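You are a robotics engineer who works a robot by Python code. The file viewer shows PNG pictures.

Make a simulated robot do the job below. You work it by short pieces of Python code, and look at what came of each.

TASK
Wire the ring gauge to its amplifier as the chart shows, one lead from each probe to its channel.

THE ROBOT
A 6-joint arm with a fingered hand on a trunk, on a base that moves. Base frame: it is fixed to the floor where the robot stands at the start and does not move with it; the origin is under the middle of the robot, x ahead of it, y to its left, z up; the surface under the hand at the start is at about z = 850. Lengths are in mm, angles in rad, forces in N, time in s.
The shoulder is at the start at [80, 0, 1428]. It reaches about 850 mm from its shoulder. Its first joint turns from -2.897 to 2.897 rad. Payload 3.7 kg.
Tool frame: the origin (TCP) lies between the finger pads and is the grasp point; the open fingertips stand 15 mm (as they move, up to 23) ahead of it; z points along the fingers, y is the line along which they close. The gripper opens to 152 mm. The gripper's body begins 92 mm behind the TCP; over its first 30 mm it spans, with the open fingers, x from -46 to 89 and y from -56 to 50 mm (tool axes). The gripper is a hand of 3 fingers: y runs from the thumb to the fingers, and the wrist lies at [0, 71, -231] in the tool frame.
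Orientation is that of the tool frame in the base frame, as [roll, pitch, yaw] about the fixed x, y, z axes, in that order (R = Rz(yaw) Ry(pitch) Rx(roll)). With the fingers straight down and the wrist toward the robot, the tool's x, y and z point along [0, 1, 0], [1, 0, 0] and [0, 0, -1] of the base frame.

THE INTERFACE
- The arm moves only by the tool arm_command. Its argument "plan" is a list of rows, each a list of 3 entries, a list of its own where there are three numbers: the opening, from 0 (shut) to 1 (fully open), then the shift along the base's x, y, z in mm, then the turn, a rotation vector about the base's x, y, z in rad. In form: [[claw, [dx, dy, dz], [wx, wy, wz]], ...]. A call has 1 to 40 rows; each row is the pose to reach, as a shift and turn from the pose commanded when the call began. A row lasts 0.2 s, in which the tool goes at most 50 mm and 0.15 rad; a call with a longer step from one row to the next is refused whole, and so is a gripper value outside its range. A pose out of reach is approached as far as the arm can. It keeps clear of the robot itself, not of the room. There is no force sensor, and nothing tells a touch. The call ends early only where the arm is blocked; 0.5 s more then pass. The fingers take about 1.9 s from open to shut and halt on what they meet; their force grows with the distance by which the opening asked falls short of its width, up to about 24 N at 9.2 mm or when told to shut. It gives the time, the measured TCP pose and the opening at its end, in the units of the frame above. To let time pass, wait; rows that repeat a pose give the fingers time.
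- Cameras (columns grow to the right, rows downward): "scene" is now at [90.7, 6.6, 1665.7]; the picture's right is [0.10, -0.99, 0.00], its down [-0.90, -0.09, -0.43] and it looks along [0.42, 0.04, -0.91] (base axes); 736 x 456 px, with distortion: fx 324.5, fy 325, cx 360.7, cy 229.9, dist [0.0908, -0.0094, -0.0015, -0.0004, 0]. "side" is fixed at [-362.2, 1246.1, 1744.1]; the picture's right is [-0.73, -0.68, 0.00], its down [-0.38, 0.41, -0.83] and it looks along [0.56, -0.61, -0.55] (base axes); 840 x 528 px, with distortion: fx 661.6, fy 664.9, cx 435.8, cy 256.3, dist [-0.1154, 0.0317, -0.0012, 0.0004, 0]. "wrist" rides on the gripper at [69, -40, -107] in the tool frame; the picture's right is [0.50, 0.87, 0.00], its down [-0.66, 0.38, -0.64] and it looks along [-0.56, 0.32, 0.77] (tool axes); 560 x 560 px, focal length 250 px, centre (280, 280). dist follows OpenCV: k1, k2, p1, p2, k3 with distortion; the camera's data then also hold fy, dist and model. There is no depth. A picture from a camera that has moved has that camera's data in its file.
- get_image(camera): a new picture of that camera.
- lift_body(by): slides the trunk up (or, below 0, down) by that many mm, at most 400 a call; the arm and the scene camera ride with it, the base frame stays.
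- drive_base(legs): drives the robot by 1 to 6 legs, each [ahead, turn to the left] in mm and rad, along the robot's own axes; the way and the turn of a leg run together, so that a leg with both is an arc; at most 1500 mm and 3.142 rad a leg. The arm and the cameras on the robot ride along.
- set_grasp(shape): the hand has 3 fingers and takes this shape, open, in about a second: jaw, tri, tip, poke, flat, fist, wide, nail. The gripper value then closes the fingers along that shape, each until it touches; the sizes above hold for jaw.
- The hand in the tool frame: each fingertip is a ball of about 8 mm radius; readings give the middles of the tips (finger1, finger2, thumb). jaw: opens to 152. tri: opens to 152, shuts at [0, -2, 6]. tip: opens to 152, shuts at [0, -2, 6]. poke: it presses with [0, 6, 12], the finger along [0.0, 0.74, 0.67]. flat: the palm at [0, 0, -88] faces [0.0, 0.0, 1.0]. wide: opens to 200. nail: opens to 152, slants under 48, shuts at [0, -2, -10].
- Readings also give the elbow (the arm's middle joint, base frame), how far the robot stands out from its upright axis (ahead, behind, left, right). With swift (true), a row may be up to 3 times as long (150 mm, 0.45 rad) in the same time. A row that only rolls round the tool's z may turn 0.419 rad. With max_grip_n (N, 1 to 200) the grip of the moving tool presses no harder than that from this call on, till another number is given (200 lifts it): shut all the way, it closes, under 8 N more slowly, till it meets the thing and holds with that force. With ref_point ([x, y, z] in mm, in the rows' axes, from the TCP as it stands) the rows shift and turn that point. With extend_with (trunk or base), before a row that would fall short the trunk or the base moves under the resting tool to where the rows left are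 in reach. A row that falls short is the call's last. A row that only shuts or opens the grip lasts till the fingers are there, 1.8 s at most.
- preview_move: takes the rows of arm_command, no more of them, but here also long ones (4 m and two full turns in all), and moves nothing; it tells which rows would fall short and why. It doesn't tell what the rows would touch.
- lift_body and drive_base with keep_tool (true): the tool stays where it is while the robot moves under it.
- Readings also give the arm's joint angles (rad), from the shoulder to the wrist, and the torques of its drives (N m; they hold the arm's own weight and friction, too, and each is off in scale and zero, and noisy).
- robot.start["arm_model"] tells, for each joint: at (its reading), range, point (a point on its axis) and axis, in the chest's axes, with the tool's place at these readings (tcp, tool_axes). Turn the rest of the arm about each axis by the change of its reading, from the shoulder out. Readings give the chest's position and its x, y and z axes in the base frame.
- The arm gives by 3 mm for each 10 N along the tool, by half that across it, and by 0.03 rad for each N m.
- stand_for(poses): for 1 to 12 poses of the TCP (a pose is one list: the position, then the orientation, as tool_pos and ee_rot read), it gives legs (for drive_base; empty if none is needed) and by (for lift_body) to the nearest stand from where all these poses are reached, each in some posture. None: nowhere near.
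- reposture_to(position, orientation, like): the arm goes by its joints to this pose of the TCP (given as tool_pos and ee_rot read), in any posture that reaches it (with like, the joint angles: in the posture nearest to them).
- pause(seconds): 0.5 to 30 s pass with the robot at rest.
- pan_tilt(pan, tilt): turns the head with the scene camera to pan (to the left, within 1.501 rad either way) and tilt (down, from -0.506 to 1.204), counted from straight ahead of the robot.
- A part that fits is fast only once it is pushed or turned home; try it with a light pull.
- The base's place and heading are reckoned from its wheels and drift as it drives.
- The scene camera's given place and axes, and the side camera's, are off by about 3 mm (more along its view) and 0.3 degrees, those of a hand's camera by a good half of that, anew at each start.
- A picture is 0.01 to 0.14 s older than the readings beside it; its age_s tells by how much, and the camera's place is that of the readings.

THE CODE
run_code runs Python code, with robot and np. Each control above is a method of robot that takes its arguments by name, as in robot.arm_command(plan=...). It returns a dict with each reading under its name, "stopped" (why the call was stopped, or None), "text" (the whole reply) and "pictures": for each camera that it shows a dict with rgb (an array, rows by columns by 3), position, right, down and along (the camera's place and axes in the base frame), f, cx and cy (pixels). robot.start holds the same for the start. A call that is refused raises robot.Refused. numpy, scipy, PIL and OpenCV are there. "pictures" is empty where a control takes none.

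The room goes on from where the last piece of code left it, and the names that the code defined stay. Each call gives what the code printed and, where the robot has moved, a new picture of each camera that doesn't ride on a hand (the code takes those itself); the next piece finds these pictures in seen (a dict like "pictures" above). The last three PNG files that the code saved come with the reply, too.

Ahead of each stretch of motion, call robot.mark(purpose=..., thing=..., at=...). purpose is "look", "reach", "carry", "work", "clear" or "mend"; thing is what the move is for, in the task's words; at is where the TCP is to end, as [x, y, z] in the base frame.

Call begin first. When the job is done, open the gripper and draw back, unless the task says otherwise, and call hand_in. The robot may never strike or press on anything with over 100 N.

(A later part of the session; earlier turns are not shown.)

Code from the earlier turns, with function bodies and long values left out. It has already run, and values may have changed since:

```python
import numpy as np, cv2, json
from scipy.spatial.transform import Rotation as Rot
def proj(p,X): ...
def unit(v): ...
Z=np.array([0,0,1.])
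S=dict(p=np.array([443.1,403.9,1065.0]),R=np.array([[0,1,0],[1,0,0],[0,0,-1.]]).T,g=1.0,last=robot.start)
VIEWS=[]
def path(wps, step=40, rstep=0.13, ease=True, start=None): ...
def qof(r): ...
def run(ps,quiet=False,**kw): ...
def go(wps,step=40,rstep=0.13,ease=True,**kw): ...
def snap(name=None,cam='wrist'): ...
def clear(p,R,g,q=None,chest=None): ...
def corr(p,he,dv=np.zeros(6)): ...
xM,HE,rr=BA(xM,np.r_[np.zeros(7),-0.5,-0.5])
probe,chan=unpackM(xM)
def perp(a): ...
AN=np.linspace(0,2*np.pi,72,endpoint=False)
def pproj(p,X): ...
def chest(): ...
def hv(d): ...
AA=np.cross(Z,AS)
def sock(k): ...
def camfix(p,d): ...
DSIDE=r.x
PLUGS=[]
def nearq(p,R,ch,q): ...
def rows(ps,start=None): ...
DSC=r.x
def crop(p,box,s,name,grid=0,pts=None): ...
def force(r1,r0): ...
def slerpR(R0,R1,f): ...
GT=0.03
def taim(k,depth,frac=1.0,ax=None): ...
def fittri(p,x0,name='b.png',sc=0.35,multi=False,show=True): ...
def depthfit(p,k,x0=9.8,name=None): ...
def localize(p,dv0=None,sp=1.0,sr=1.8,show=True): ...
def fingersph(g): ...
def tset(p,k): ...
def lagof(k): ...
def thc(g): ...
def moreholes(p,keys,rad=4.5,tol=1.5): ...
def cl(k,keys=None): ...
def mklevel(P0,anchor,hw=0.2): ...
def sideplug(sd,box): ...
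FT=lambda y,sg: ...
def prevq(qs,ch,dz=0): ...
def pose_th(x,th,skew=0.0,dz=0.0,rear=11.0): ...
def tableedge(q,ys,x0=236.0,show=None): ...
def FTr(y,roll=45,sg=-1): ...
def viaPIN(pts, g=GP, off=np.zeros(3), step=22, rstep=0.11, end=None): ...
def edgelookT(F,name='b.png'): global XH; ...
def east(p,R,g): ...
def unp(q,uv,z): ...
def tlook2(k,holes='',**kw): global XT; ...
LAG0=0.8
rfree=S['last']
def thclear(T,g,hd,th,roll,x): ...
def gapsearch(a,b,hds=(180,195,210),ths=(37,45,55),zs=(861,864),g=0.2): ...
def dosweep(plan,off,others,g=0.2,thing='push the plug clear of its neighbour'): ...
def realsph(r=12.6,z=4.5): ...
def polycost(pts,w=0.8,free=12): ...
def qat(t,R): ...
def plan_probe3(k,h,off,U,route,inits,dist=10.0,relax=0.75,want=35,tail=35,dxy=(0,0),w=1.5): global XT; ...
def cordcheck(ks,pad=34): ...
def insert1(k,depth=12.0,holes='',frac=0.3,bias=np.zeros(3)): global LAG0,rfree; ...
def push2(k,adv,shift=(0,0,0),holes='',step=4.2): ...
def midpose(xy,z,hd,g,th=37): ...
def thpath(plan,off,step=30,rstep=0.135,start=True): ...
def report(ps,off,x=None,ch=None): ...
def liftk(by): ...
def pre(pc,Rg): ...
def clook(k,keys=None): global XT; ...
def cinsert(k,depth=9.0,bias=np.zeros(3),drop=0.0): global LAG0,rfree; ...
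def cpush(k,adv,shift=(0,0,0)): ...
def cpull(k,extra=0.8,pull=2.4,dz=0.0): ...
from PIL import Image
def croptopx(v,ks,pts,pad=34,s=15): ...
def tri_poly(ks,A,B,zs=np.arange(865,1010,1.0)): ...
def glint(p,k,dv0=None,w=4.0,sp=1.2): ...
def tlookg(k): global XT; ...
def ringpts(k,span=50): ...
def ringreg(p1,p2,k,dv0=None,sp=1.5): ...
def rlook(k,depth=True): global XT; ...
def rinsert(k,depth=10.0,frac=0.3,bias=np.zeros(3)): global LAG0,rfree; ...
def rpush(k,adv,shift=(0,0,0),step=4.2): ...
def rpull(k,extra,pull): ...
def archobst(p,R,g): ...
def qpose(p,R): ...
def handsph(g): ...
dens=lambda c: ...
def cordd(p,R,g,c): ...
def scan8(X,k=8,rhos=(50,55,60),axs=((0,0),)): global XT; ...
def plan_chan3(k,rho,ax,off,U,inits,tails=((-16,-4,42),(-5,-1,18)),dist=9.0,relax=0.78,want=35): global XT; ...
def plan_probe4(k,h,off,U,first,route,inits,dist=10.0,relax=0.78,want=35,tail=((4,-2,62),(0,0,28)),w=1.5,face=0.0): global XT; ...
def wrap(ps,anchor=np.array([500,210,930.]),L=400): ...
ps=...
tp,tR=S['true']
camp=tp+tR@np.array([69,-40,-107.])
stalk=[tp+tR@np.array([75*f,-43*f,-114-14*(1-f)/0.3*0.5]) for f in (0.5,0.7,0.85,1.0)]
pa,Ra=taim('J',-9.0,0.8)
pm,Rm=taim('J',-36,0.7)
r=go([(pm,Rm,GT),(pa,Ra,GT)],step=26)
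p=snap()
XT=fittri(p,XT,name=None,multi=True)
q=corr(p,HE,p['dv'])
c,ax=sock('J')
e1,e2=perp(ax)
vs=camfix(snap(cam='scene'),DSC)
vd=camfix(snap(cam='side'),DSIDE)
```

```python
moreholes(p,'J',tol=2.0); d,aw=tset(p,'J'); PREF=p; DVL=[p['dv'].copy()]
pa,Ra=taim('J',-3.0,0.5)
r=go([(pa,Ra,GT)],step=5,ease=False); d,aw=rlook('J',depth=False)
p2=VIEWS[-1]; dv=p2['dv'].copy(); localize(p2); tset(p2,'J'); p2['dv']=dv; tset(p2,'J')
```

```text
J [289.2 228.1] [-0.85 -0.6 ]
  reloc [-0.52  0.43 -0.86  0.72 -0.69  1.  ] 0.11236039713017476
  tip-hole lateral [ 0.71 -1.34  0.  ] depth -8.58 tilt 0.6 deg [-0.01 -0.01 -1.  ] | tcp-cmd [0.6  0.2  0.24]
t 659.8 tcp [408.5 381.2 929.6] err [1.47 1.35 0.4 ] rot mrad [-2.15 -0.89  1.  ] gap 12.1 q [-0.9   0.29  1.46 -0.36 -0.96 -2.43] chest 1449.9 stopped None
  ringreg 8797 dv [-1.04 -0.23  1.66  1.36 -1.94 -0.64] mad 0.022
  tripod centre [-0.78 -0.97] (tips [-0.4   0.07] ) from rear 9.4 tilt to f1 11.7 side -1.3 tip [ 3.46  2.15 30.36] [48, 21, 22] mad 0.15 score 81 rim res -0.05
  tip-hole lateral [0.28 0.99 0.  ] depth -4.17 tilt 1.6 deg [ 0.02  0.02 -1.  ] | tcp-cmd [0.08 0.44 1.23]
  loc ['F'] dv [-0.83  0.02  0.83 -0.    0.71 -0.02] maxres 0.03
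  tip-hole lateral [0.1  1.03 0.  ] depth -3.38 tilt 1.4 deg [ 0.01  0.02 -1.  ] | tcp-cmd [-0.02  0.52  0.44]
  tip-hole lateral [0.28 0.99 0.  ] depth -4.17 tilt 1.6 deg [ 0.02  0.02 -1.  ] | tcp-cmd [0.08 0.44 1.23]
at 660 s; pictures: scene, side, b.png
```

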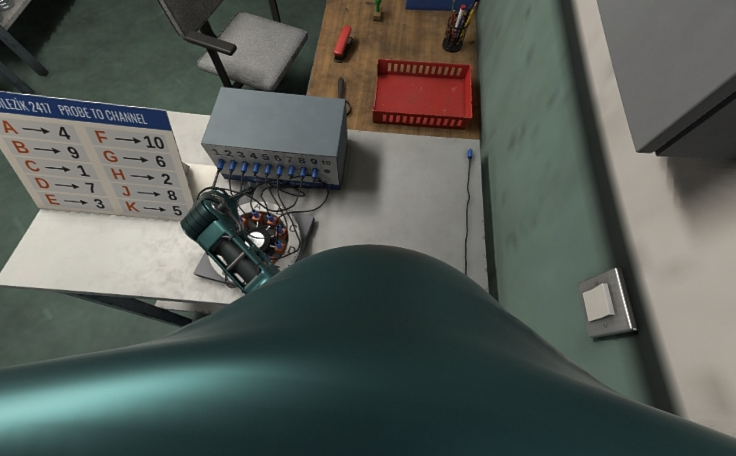

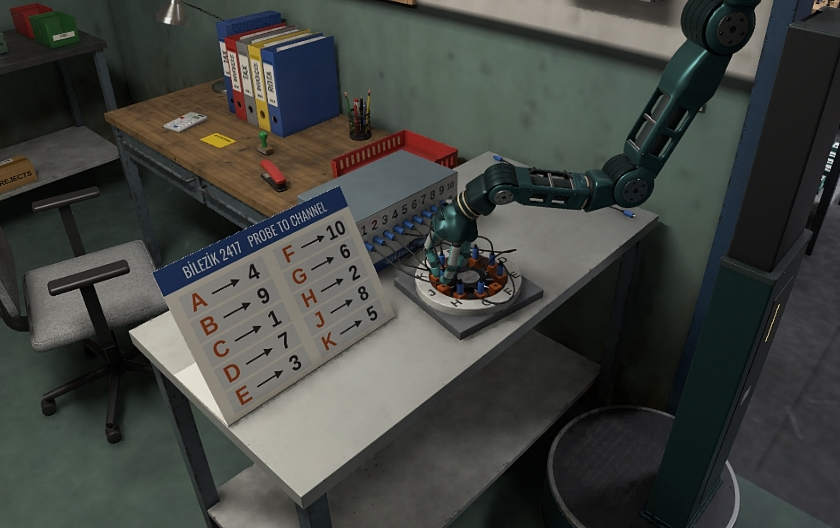

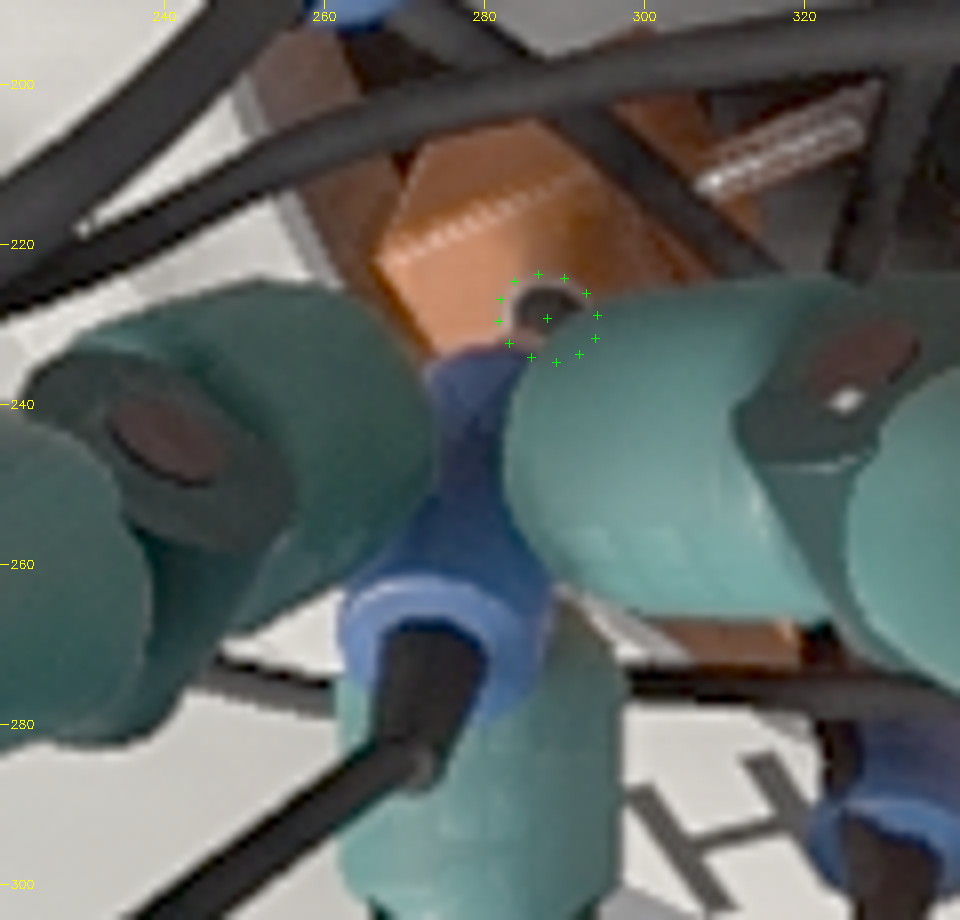

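```python
d,aw=rinsert('J',10.0,frac=0.2,bias=np.array([0,0.35,0]))
```

```text
t 661.0 tcp [409.3 379.3 918.2] err [ 2.44 -0.04  3.16] rot mrad [ 7.57 -7.62  1.11] gap 12.1 q [-0.9   0.28  1.42 -0.37 -0.92 -2.41] chest 1451.2 stopped None
  force [  3.92   3.89 -11.67] lag 2.8
  ringreg 8084 dv [-1.82 -2.35  1.02  1.02 -0.59  1.99] mad 0.061
  tripod centre [-0.96 -0.86] (tips [-0.89 -0.19] ) from rear 10.3 tilt to f1 13.4 side -2.6 tip [ 3.49  3.03 29.24] [34, 24, 24] mad 0.15 score 68 rim res 0.03
  tip-hole lateral [-2.26 -1.9   0.  ] depth 3.08 tilt 0.6 deg [-0.01 -0.   -1.  ] | tcp-cmd [-1.41 -1.5   7.17]
  socket J depth 2.32 tilt [2.3  3.51] off [-0.1  -0.09] [24, 21, 23] mad 0.21
  tips over face [np.float64(20.0), np.float64(23.6), np.float64(23.1)]
at 661 s; pictures: scene, side, b.png
```

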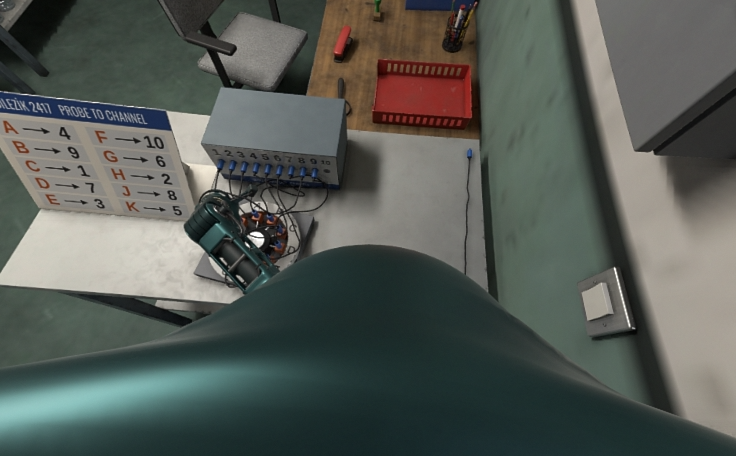

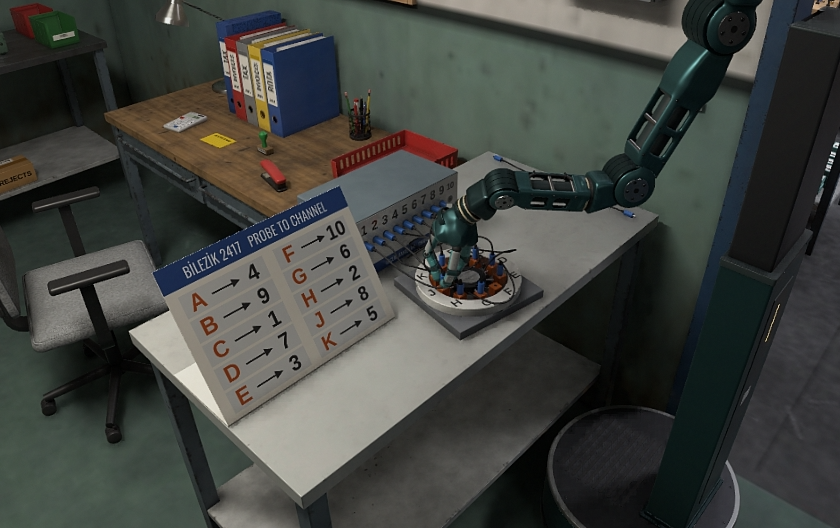

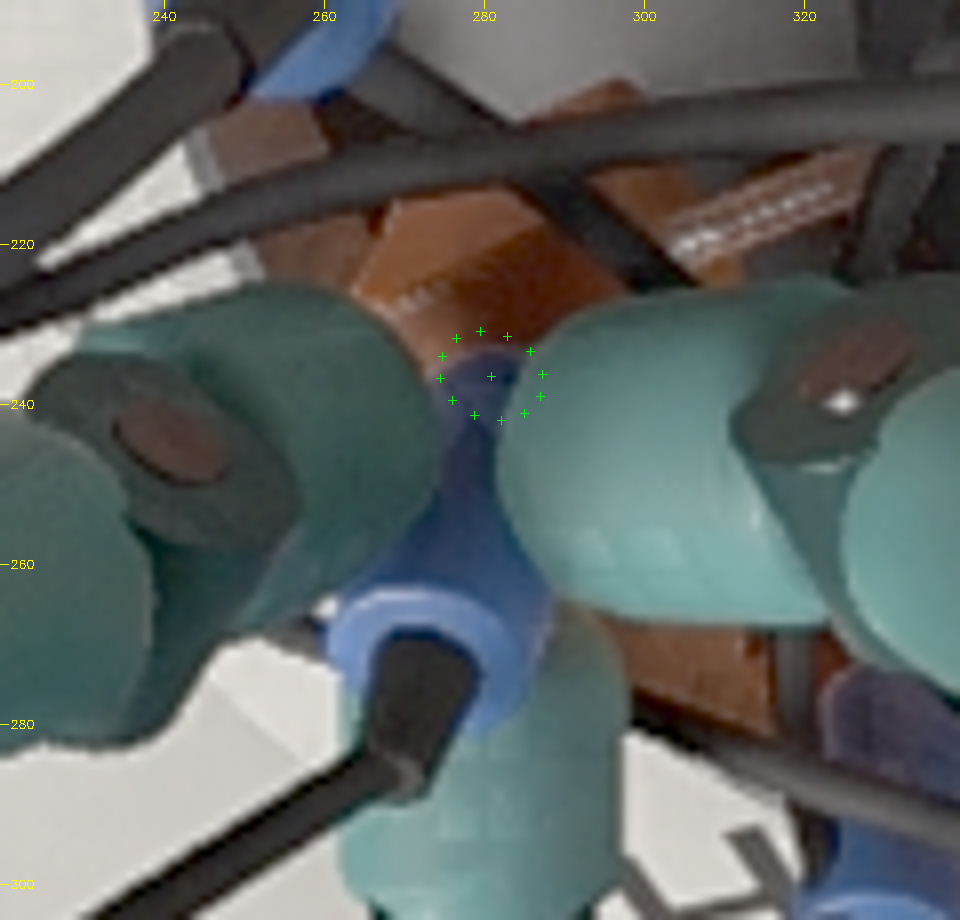

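```python
def flook(k,p=None,holes=''):
    global XT
    if p is None: p=snap()
    localize(p)
    if holes: moreholes(p,holes,tol=2.5)
    XT=fittri(p,XT,name=None,multi=True); d,aw=tset(p,k); c,ax=sock(k); e1,e2=perp(ax)
    try: depthfit(p,k,x0=float(np.clip(d@ax,3,10)))
    except Exception as e: print(e)
    tp,tR=S['true']; print('  tips over face',[round(-(tp+tR@np.array(f)-c)@ax,1) for f in S['last']['fingertips']])
    q=corr(p,HE,p['dv']); q['rgb']=np.clip((p['rgb'].astype(float)/255)**0.7*255,0,255).astype(np.uint8)
    crop(q,(200,120,520,320),4,'b.png',20,pproj(q,[sock(j)[0]+4.05*(np.cos(t)*e1+np.sin(t)*e2) for t in AN[::6] for j in (k,'F')])); return d,aw
d,aw=flook('J',VIEWS[-1])
```

```text
loc: none
  tripod centre [-0.99 -0.88] (tips [-0.89 -0.19] ) from rear 10.4 tilt to f1 13.3 side -2.7 tip [ 3.41  2.98 29.25] [34, 24, 22] mad 0.15 score 68 rim res 0.00
  tip-hole lateral [-0.35  0.51  0.  ] depth 4.13 tilt 0.6 deg [-0.01 -0.   -1.  ] | tcp-cmd [0.5  0.85 6.11]
  socket J depth 3.77 tilt [-0.4  -0.35] off [0.03 0.02] [33, 23, 23] mad 0.16
  tips over face [np.float64(18.9), np.float64(22.5), np.float64(22.0)]
at 661 s; pictures: b.png
```

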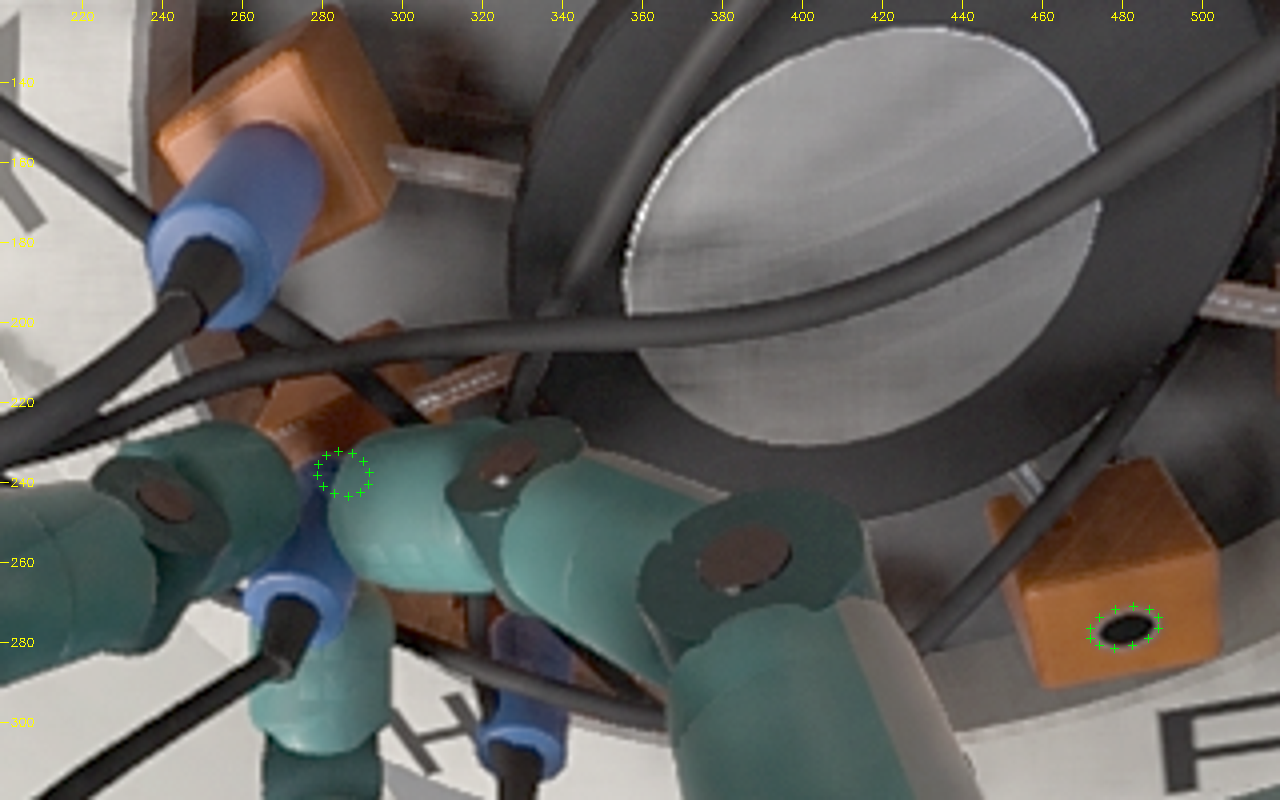

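```python
c,ax=sock('J'); r=go([(S['p']+ax*6.5+[-0.2,-0.3,0],S['R'],GT)],step=3.6,ease=False); print('  force',force(r,rfree),'lag %.1f'%(lagof('J')-LAG0))
d,aw=flook('J',holes='F')
```

```text
t 661.6 tcp [408.2 380.1 914.2] err [1.54 1.06 5.66] rot mrad [ 6.04 -9.24  1.94] gap 12.1 q [-0.9   0.28  1.4  -0.38 -0.9  -2.4 ] chest 1451.1 stopped None
  force [  4.68   6.26 -17.45] lag 5.3
  loc ['F'] dv [-0.64 -0.16  0.73 -0.07  0.56  0.06] maxres 0.02
  reloc [-0.64 -0.16  0.73 -0.07  0.56  0.06] 0.018688976749331232
  tripod centre [-0.98 -0.72] (tips [-0.89 -0.19] ) from rear 10.3 tilt to f1 14.4 side -3.2 tip [ 3.71  3.57 29.17] [32, 24, 23] mad 0.13 score 66 rim res 0.09
  tip-hole lateral [-0.94  0.07  0.  ] depth 9.97 tilt 1.5 deg [-0.02 -0.02 -1.  ] | tcp-cmd [0.47 1.17 6.82]
  socket J depth 9.50 tilt [-0.17 -0.56] off [-0.02 -0.01] [33, 23, 22] mad 0.13
  tips over face [np.float64(13.1), np.float64(16.7), np.float64(16.3)]
at 662 s; pictures: scene, side, b.png
```

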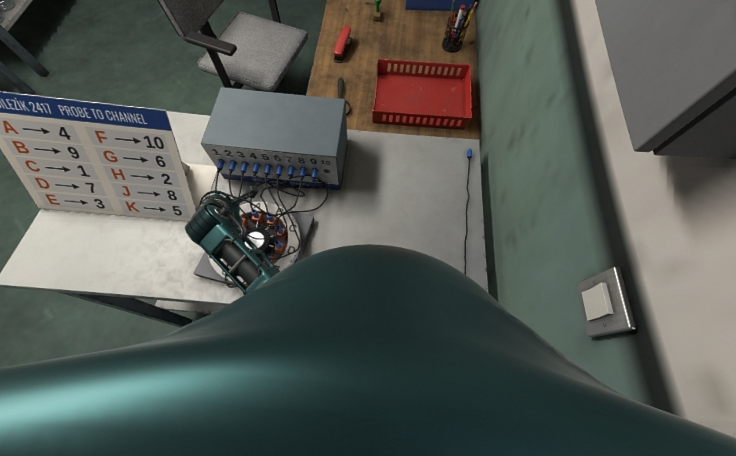

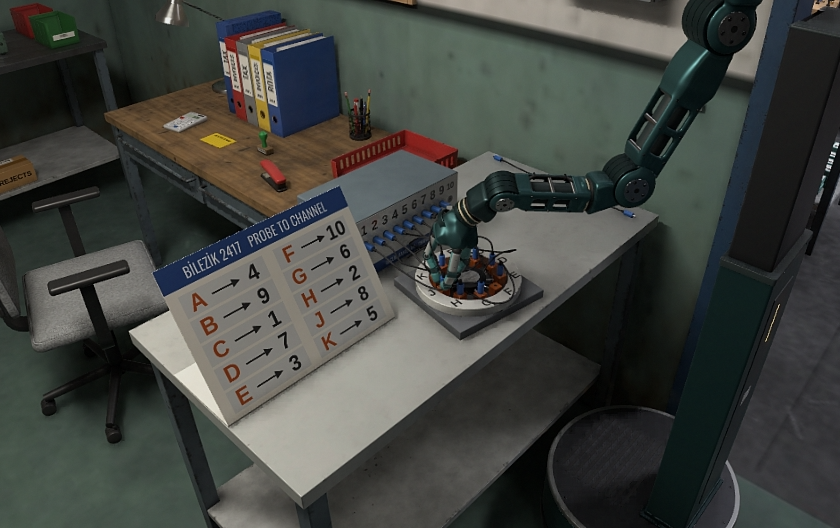

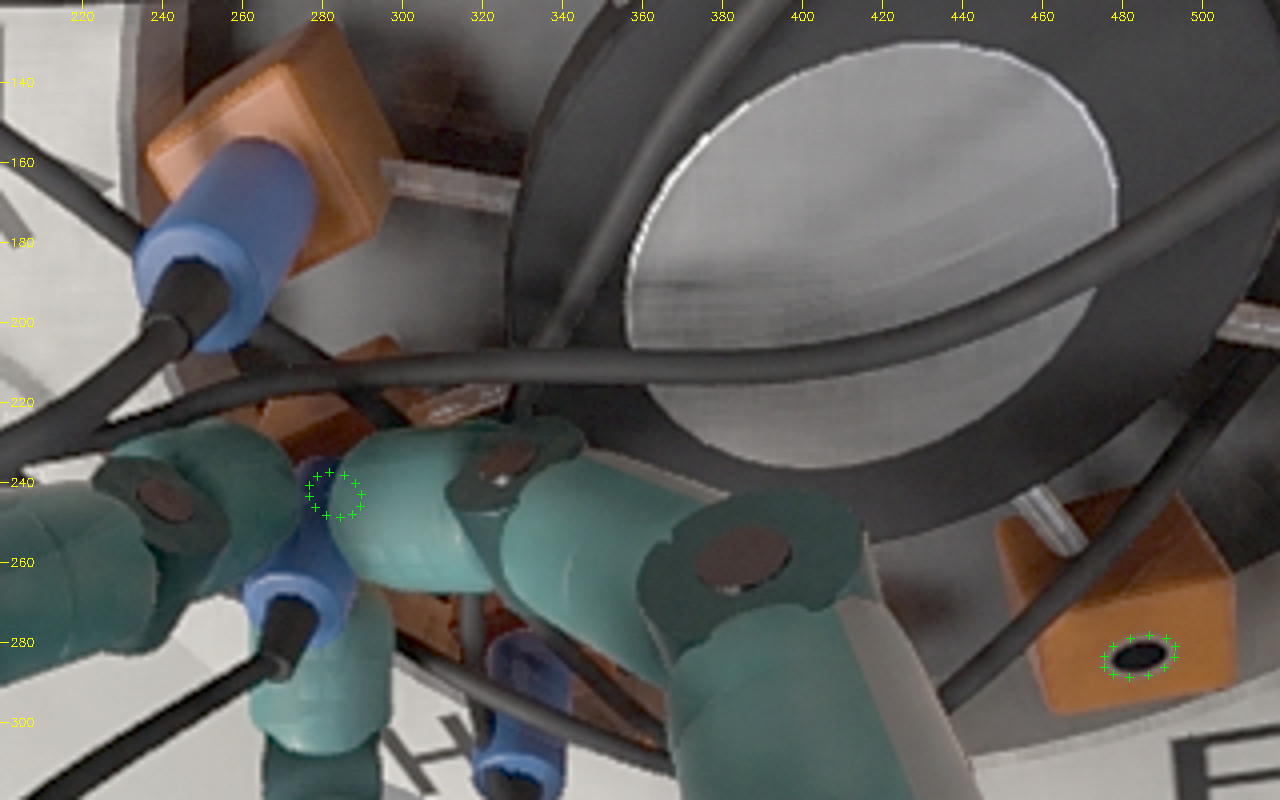

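```python
lag=lagof('J')-LAG0; p0=S['p'].copy(); R0=S['R']; back=lag+2.4
r=run([(p0+ax*1.0,R0,GT),(p0+ax*1.0,R0,GT),(p0-ax*back*0.5,R0,GT),(p0-ax*back,R0,GT)]); print('  force',force(r,rfree),'lag %.1f'%(lagof('J')-LAG0))
d,aw=flook('J',holes='F'); depthfit(VIEWS[-1],'K',x0=9.5)
vs=camfix(snap(cam='scene'),DSC); vd=camfix(snap(cam='side'),DSIDE)
for v,nm,box,s in ((vs,'a.png',(190,150,330,260),8),(vd,'c.png',(385,180,505,310),8)):
    v=dict(v); v['rgb']=np.clip((v['rgb'].astype(float)/255)**0.55*255,0,255).astype(np.uint8); crop(v,box,s,nm,10)
```

```text
t 662.6 tcp [407.8 380.6 916.3] err [1.14 1.56 0.1 ] rot mrad [ 0.75 -0.7   0.71] gap 12.0 q [-0.9   0.28  1.42 -0.37 -0.92 -2.41] chest 1450.0 stopped None
  force [-0.45  1.69 -2.34] lag -0.3
  loc ['F'] dv [-0.81  0.43  0.91  0.16  0.71 -0.19] maxres 0.03
  reloc [-0.81  0.43  0.91  0.16  0.71 -0.19] 0.02886940340692945
  tripod centre [-0.91 -1.09] (tips [-0.89 -0.65] ) from rear 9.6 tilt to f1 12.7 side -1.8 tip [ 3.58  2.45 30.1 ] [31, 22, 21] mad 0.15 score 64 rim res -0.01
  tip-hole lateral [-0.62  0.24  0.  ] depth 9.83 tilt 0.4 deg [-0.    0.01 -1.  ] | tcp-cmd [0.05 0.74 0.05]
  socket J depth 9.45 tilt [0.55 0.55] off [-0.02 -0.03] [31, 19, 22] mad 0.15
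  tips over face [np.float64(14.0), np.float64(17.7), np.float64(16.0)]
  socket K depth 9.92 tilt [-0.46  0.73] off [-0.19 -0.11] [82, 27, 20] mad 0.21
at 663 s; pictures: scene, side, b.png, a.png, c.png
```

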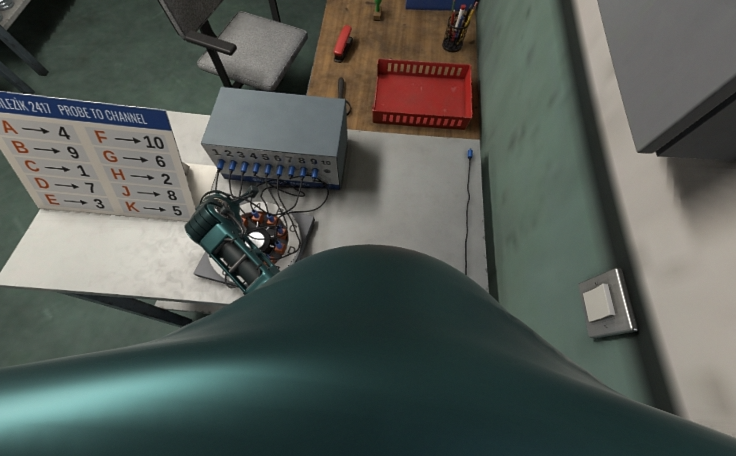

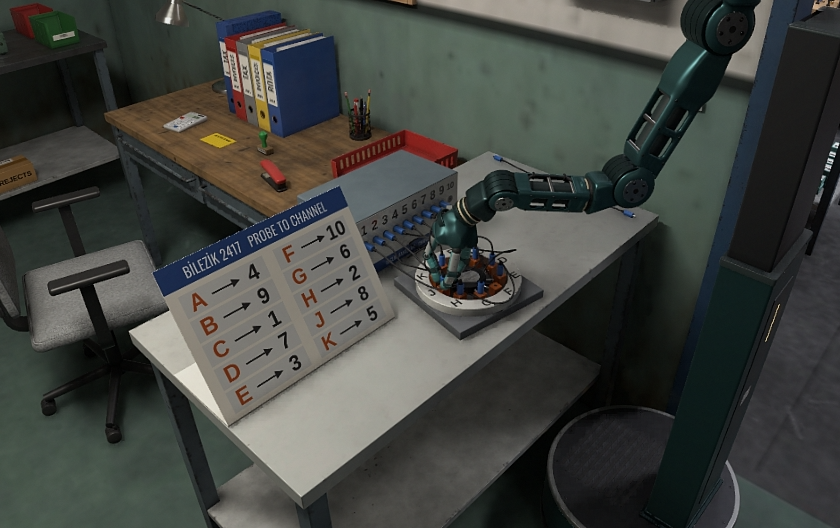

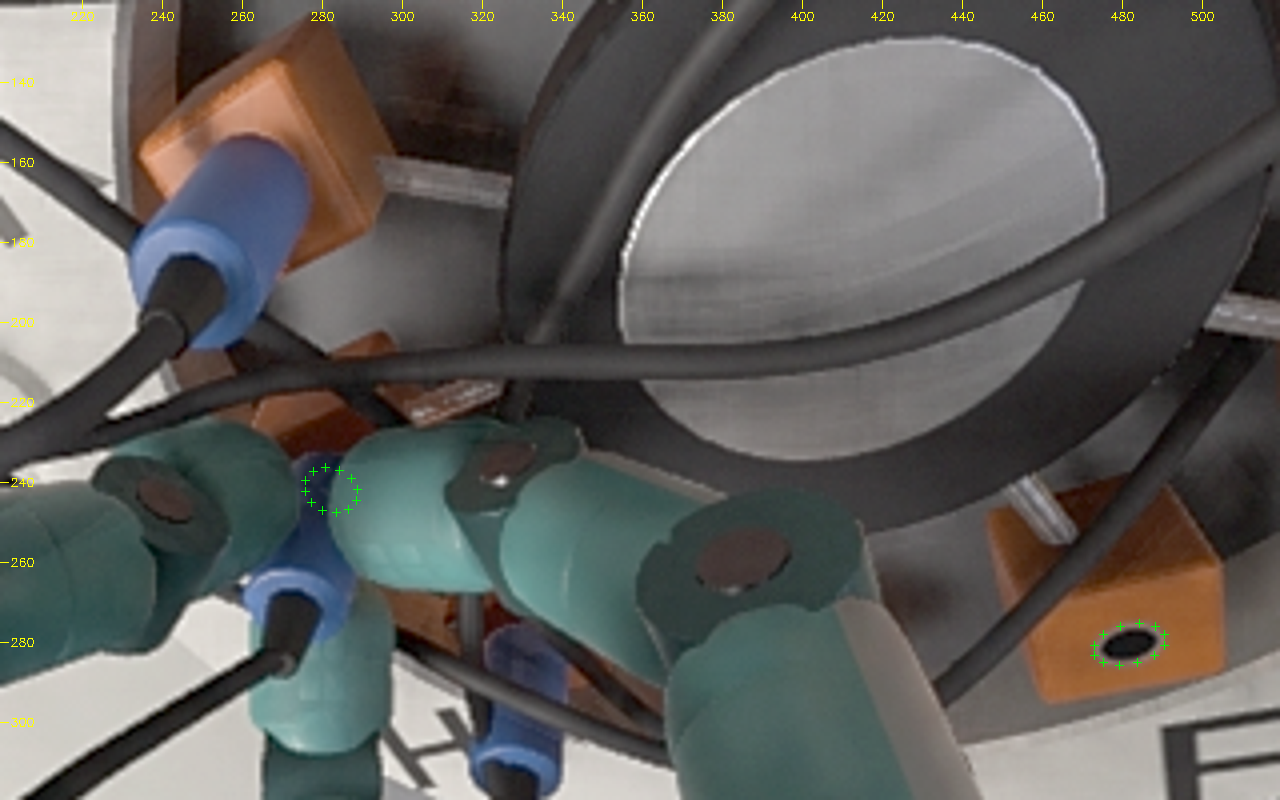

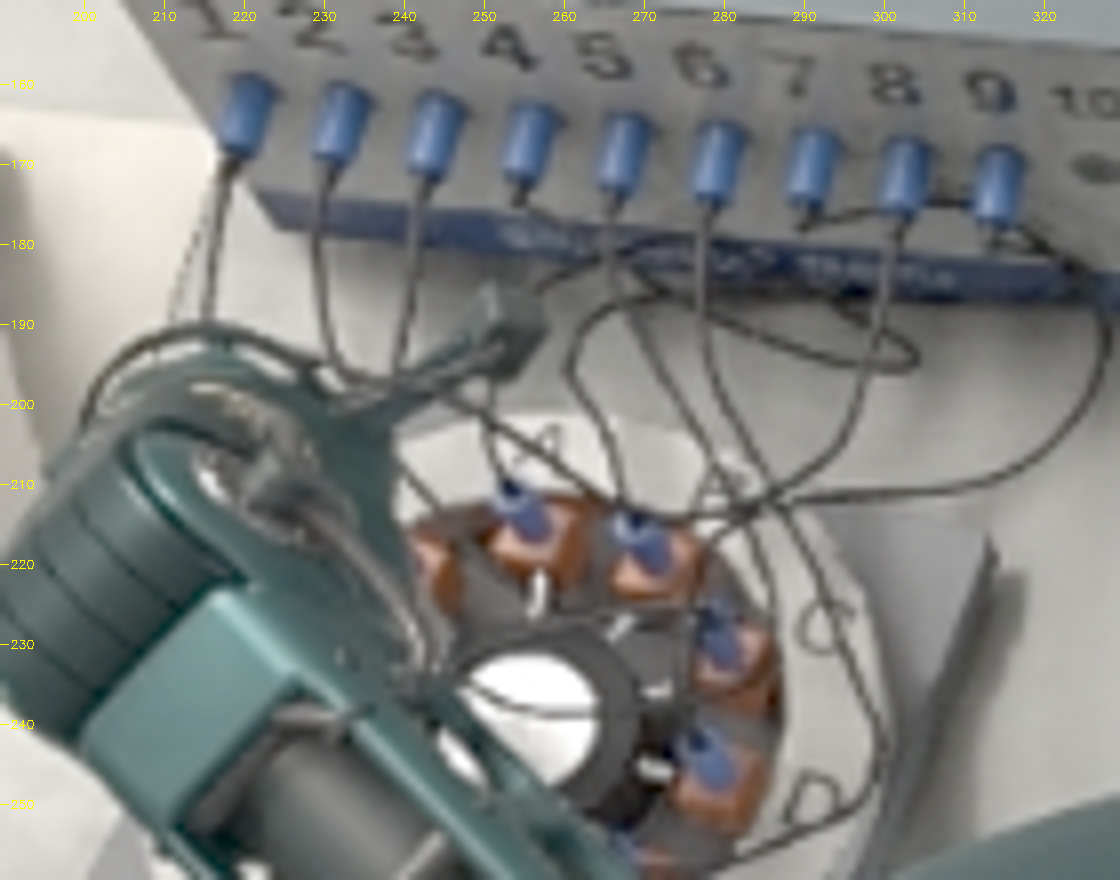

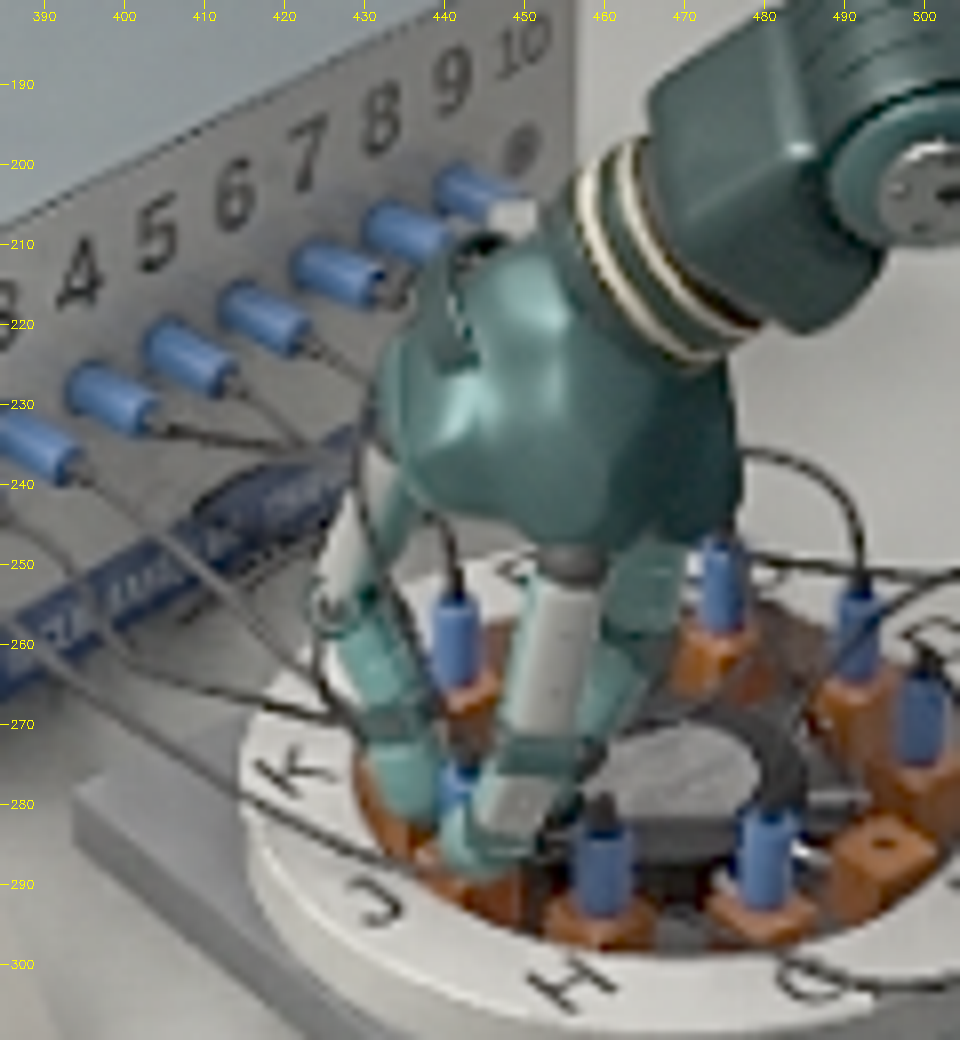

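```python
p0,R0=S['p'].copy(),S['R'].copy(); z=R0[:,2]; dirn=unit(z-Z*1.5); PLUGS.append('J')
def camdown(al,ph,roll=0):
    zt=np.r_[np.cos(np.radians(ph))*hv(al)[:2],-np.sin(np.radians(ph))]; dn=unit(-Z-zt*(-Z@zt)); dn=Rot.from_rotvec(zt*np.radians(roll)).apply(dn); u=hv(-30); zz=np.array([0,0,1.])
    return np.c_[zt,dn,np.cross(zt,dn)]@np.c_[zz,u,np.cross(zz,u)].T
CAM=np.array([75,-43,-114.]); STK=np.array([55,-32,-128.]); THB=np.array([0,-56,-95.])
R1=camdown(112,27); p1=np.array([440,290,1000.])-R1@CAM
pre=[(p0-Z*0.6,R0,0.11),(p0-dirn*3,R0,0.16),(p0-dirn*15,R0,0.18),(p0-dirn*32,R0,0.2)]
Rm=slerpR(R0,R1,0.4); pm=np.array([403,392,982.])
PS=pre+path([(pm,Rm,0.2),(p1,R1,0.2)],step=30,rstep=0.14,ease=False,start=pre[-1])
bJ=probe['J']+Z*34; b8=chan[8]-AA*54; q=qof(S['last'])
for p_,R_,g_ in PS:
    q=nearq(p_,R_,chest(),q); st=p_+R_@STK; tb=p_+R_@THB
    print(p_.round(),'cam',(p_+R_@CAM).round(),{k:round(float(v)) for k,v in clear(p_,R_,g_,q,chest()).items() if v<50},'cord',round(np.linalg.norm(tb-bJ)+np.linalg.norm(st-tb)+np.linalg.norm(b8-st)+20),round(np.linalg.norm(st-bJ)+np.linalg.norm(b8-st)+20),q.round(2))
print(robot.preview_move(plan=rows(PS))['text'].split('\n')[0])
```

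```text
[407. 379. 916.] cam [ 464.  299. 1019.] {'table': 46, 'gauge': 1, 'plugs': 0} cord 354 321 [-0.9   0.28  1.42 -0.37 -0.92 -2.41]
[407. 379. 919.] cam [ 464.  299. 1023.] {'table': 48, 'gauge': 3, 'plugs': 3} cord 359 326 [-0.9   0.28  1.43 -0.37 -0.93 -2.42]
[406. 378. 931.] cam [ 464.  298. 1035.] {'gauge': 15, 'plugs': 6} cord 376 343 [-0.9   0.28  1.48 -0.35 -0.98 -2.44]
[406. 376. 948.] cam [ 463.  297. 1052.] {'gauge': 32, 'plugs': 15} cord 402 368 [-0.9   0.28  1.54 -0.34 -1.04 -2.46]
[405. 381. 959.] cam [ 468.  290. 1049.] {'gauge': 41, 'plugs': 17} cord 403 365 [-0.85  0.29  1.57 -0.22 -1.07 -2.44]
[404. 386. 969.] cam [ 471.  285. 1045.] {'gauge': 50, 'plugs': 21} cord 403 361 [-0.8   0.3   1.59 -0.11 -1.09 -2.42]
[403. 391. 980.] cam [ 472.  281. 1040.] {'plugs': 28} cord 401 356 [-0.75  0.3   1.59 -0.   -1.11 -2.38]
[400. 397. 989.] cam [ 470.  280. 1033.] {'plugs': 37} cord 396 348 [-0.71  0.31  1.59  0.1  -1.12 -2.33]
[397. 403. 998.] cam [ 465.  280. 1025.] {'plugs': 45} cord 391 339 [-0.68  0.3   1.58  0.2  -1.12 -2.28]
[ 394.  409. 1007.] cam [ 458.  281. 1016.] {} cord 385 329 [-0.65  0.3   1.57  0.29 -1.11 -2.23]
[ 391.  415. 1016.] cam [ 450.  285. 1008.] {} cord 380 321 [-0.62  0.29  1.55  0.39 -1.09 -2.17]
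[ 387.  421. 1025.] cam [ 440.  290. 1000.] {} cord 376 313 [-0.6   0.28  1.53  0.48 -1.06 -2.12]
every row is in reach
at 663 s; pictures: scene, side
```

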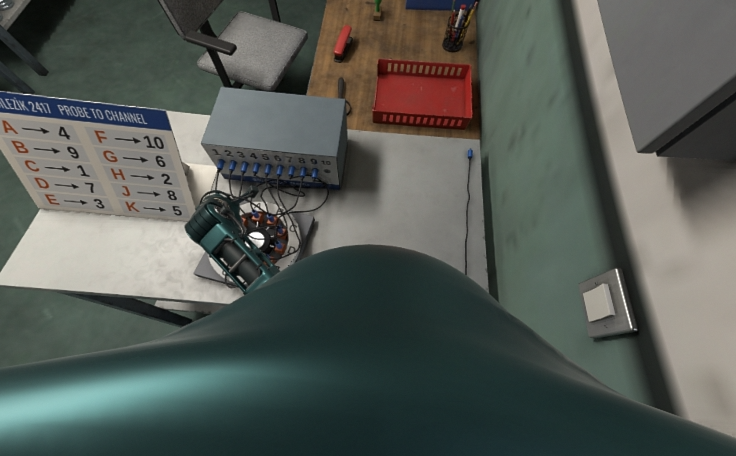

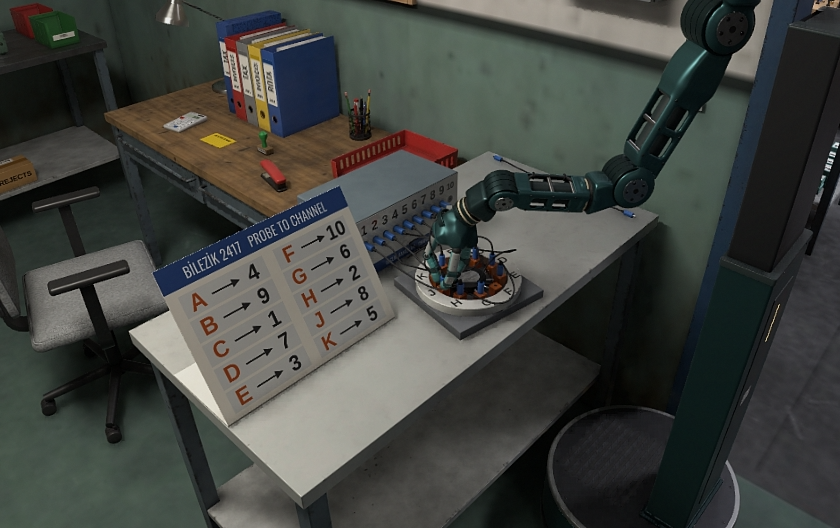

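```python
R1=camdown(130,27); p1=np.array([408,282,1003.])-R1@CAM
def RR(f): return slerpR(R0,R1,f)
W=[(p0-Z*0.6,R0,0.11),(p0+[0,0,3],R0,0.16),(p0+[0,-0.5,15],RR(0.06),0.18),(p0+[-1,-3,31],RR(0.17),0.18),(p0+[-10,-16,40],RR(0.29),0.16),(p0+[-28,-26,46],RR(0.41),0.14),(p0+[-48,-26,56],RR(0.54),0.14),(p0+[-64,-17,71],RR(0.68),0.14),(p0+[-77,-6,88],RR(0.83),0.14),(p1,R1,0.14)]
print(p1-p0,np.degrees(Rot.from_matrix(R1@R0.T).magnitude()))
garch=dens(np.array([(335,346,930),(338,325,955),(333,298,973),(329,266,972),(335,242,951),(349,216,935)],float)); darch=dens(np.array([(384,244,930),(395,247,955),(420,250,962),(450,245,950),(480,230,915)],float))
q=qof(S['last'])
for p_,R_,g_ in W:
    q=nearq(p_,R_,chest(),q); st=p_+R_@STK; tb=p_+R_@THB; Hs=fingersph(g_); P=Hs[:,:3]@R_.T+p_
    da=[round(float((np.linalg.norm(P[:,None]-a[None],axis=2).min(1)-Hs[:,3]).min())) for a in (garch,darch)]
    print(p_.round(),'thumb',(p_+R_@thc(g_)).round(),'cam',(p_+R_@CAM).round(),{k:round(float(v)) for k,v in clear(p_,R_,g_,q,chest()).items() if v<40},da,'cord',round(np.linalg.norm(tb-bJ)+np.linalg.norm(st-tb)+np.linalg.norm(b8-st)+20),round(np.linalg.norm(st-bJ)+np.linalg.norm(b8-st)+20),q.round(2))
try: print(robot.preview_move(plan=rows(W))['text'].split('\n')[0])
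except Exception as e: print(e)
```

```text
[-88.98  11.   112.08] 58.93899501618226
[407. 379. 916.] thumb [425. 386. 913.] cam [ 464.  299. 1019.] {'gauge': 1, 'plugs': 0} [46, 64] cord 354 321 [-0.9   0.28  1.42 -0.37 -0.92 -2.41]
[407. 379. 919.] thumb [428. 387. 917.] cam [ 464.  299. 1023.] {'gauge': 3, 'plugs': 3} [45, 63] cord 359 326 [-0.9   0.28  1.43 -0.37 -0.93 -2.41]
[407. 379. 931.] thumb [430. 387. 929.] cam [ 469.  295. 1029.] {'gauge': 14, 'plugs': 6} [46, 60] cord 368 334 [-0.87  0.29  1.47 -0.27 -0.98 -2.46]
[406. 376. 947.] thumb [428. 385. 943.] cam [ 476.  286. 1033.] {'gauge': 29, 'plugs': 11} [49, 57] cord 376 341 [-0.8   0.29  1.53 -0.12 -1.04 -2.52]
[397. 363. 956.] thumb [417. 372. 951.] cam [ 475.  267. 1028.] {'gauge': 38, 'plugs': 13} [41, 47] cord 369 339 [-0.73  0.26  1.59  0.03 -1.1  -2.56]
[379. 353. 962.] thumb [397. 362. 955.] cam [ 463.  253. 1019.] {'plugs': 22} [23, 42] cord 362 336 [-0.67  0.22  1.65  0.17 -1.15 -2.57]
[359. 353. 972.] thumb [377. 362. 964.] cam [ 448.  248. 1012.] {'plugs': 23} [5, 39] cord 363 337 [-0.64  0.2   1.69  0.29 -1.2  -2.55]
[343. 362. 987.] thumb [360. 372. 978.] cam [ 435.  255. 1007.] {'plugs': 34} [10, 30] cord 367 337 [-0.61  0.2   1.68  0.41 -1.24 -2.51]
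[ 330.  373. 1004.] thumb [345. 384. 994.] cam [ 423.  264. 1003.] {} [24, 25] cord 372 335 [-0.59  0.21  1.66  0.54 -1.26 -2.46]
[ 318.  390. 1028.] thumb [ 332.  402. 1017.] cam [ 408.  282. 1003.] {} [49, 35] cord 386 338 [-0.58  0.23  1.62  0.68 -1.27 -2.4 ]
every row is in reach
at 663 s; pictures: scene, side
```

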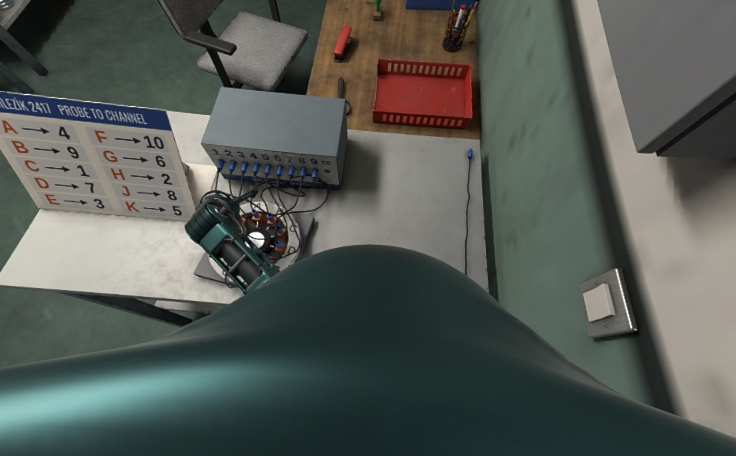

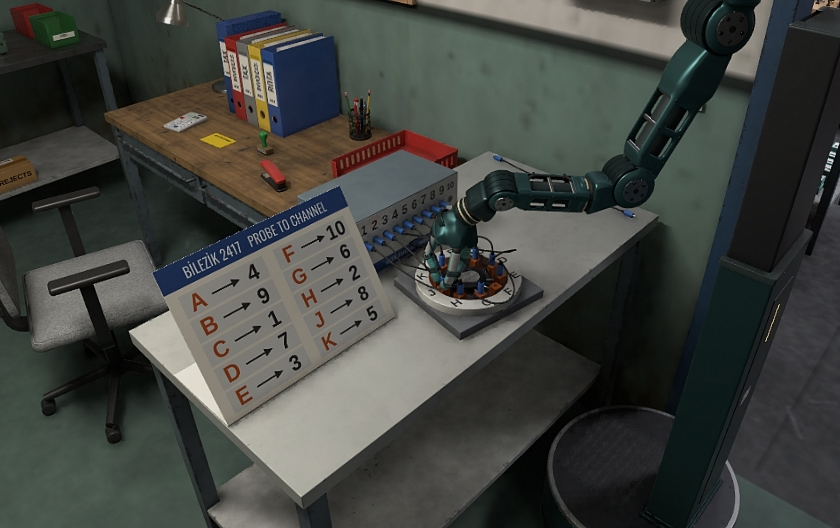

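```python
W=[(p0-Z*0.6,R0,0.11),(p0+[0,0,3],R0,0.16),(p0+[0,-0.5,15],RR(0.06),0.19),(p0+[-1,-3,32],RR(0.17),0.2),(p0+[-10,-16,43],RR(0.29),0.2),(p0+[-28,-26,53],RR(0.41),0.2),(p0+[-47,-25,66],RR(0.54),0.2),(p0+[-63,-16,81],RR(0.68),0.2),(p0+[-76,-5,95],RR(0.82),0.2),(p0+[-85,6,106],RR(0.94),0.2),(p1,R1,0.2)]
robot.mark(purpose='clear',thing='plug in probe J',at=p1.tolist())
r=run(W,max_grip_n=8)
p=snap(); Image.fromarray(np.clip((p['rgb'].astype(float)/255)**0.75*255,0,255).astype(np.uint8)).resize((1120,1120),Image.LANCZOS).save('c.png')
vs=camfix(snap(cam='scene'),DSC); vd=camfix(snap(cam='side'),DSIDE)
for v,nm,box,s in ((vs,'a.png',(180,150,330,270),8),(vd,'b.png',(395,170,535,310),8)):
    v=dict(v); v['rgb']=np.clip((v['rgb'].astype(float)/255)**0.55*255,0,255).astype(np.uint8); crop(v,box,s,nm,10)
```

```text
t 665.8 tcp [ 317.7  390.1 1027.8] err [ 0.02  0.06 -0.47] rot mrad [-1.61  4.01 -1.55] gap 29.2 q [-0.58  0.23  1.61  0.68 -1.27 -2.4 ] chest 1450.6 stopped None
at 666 s; pictures: scene, side, c.png, a.png, b.png
```

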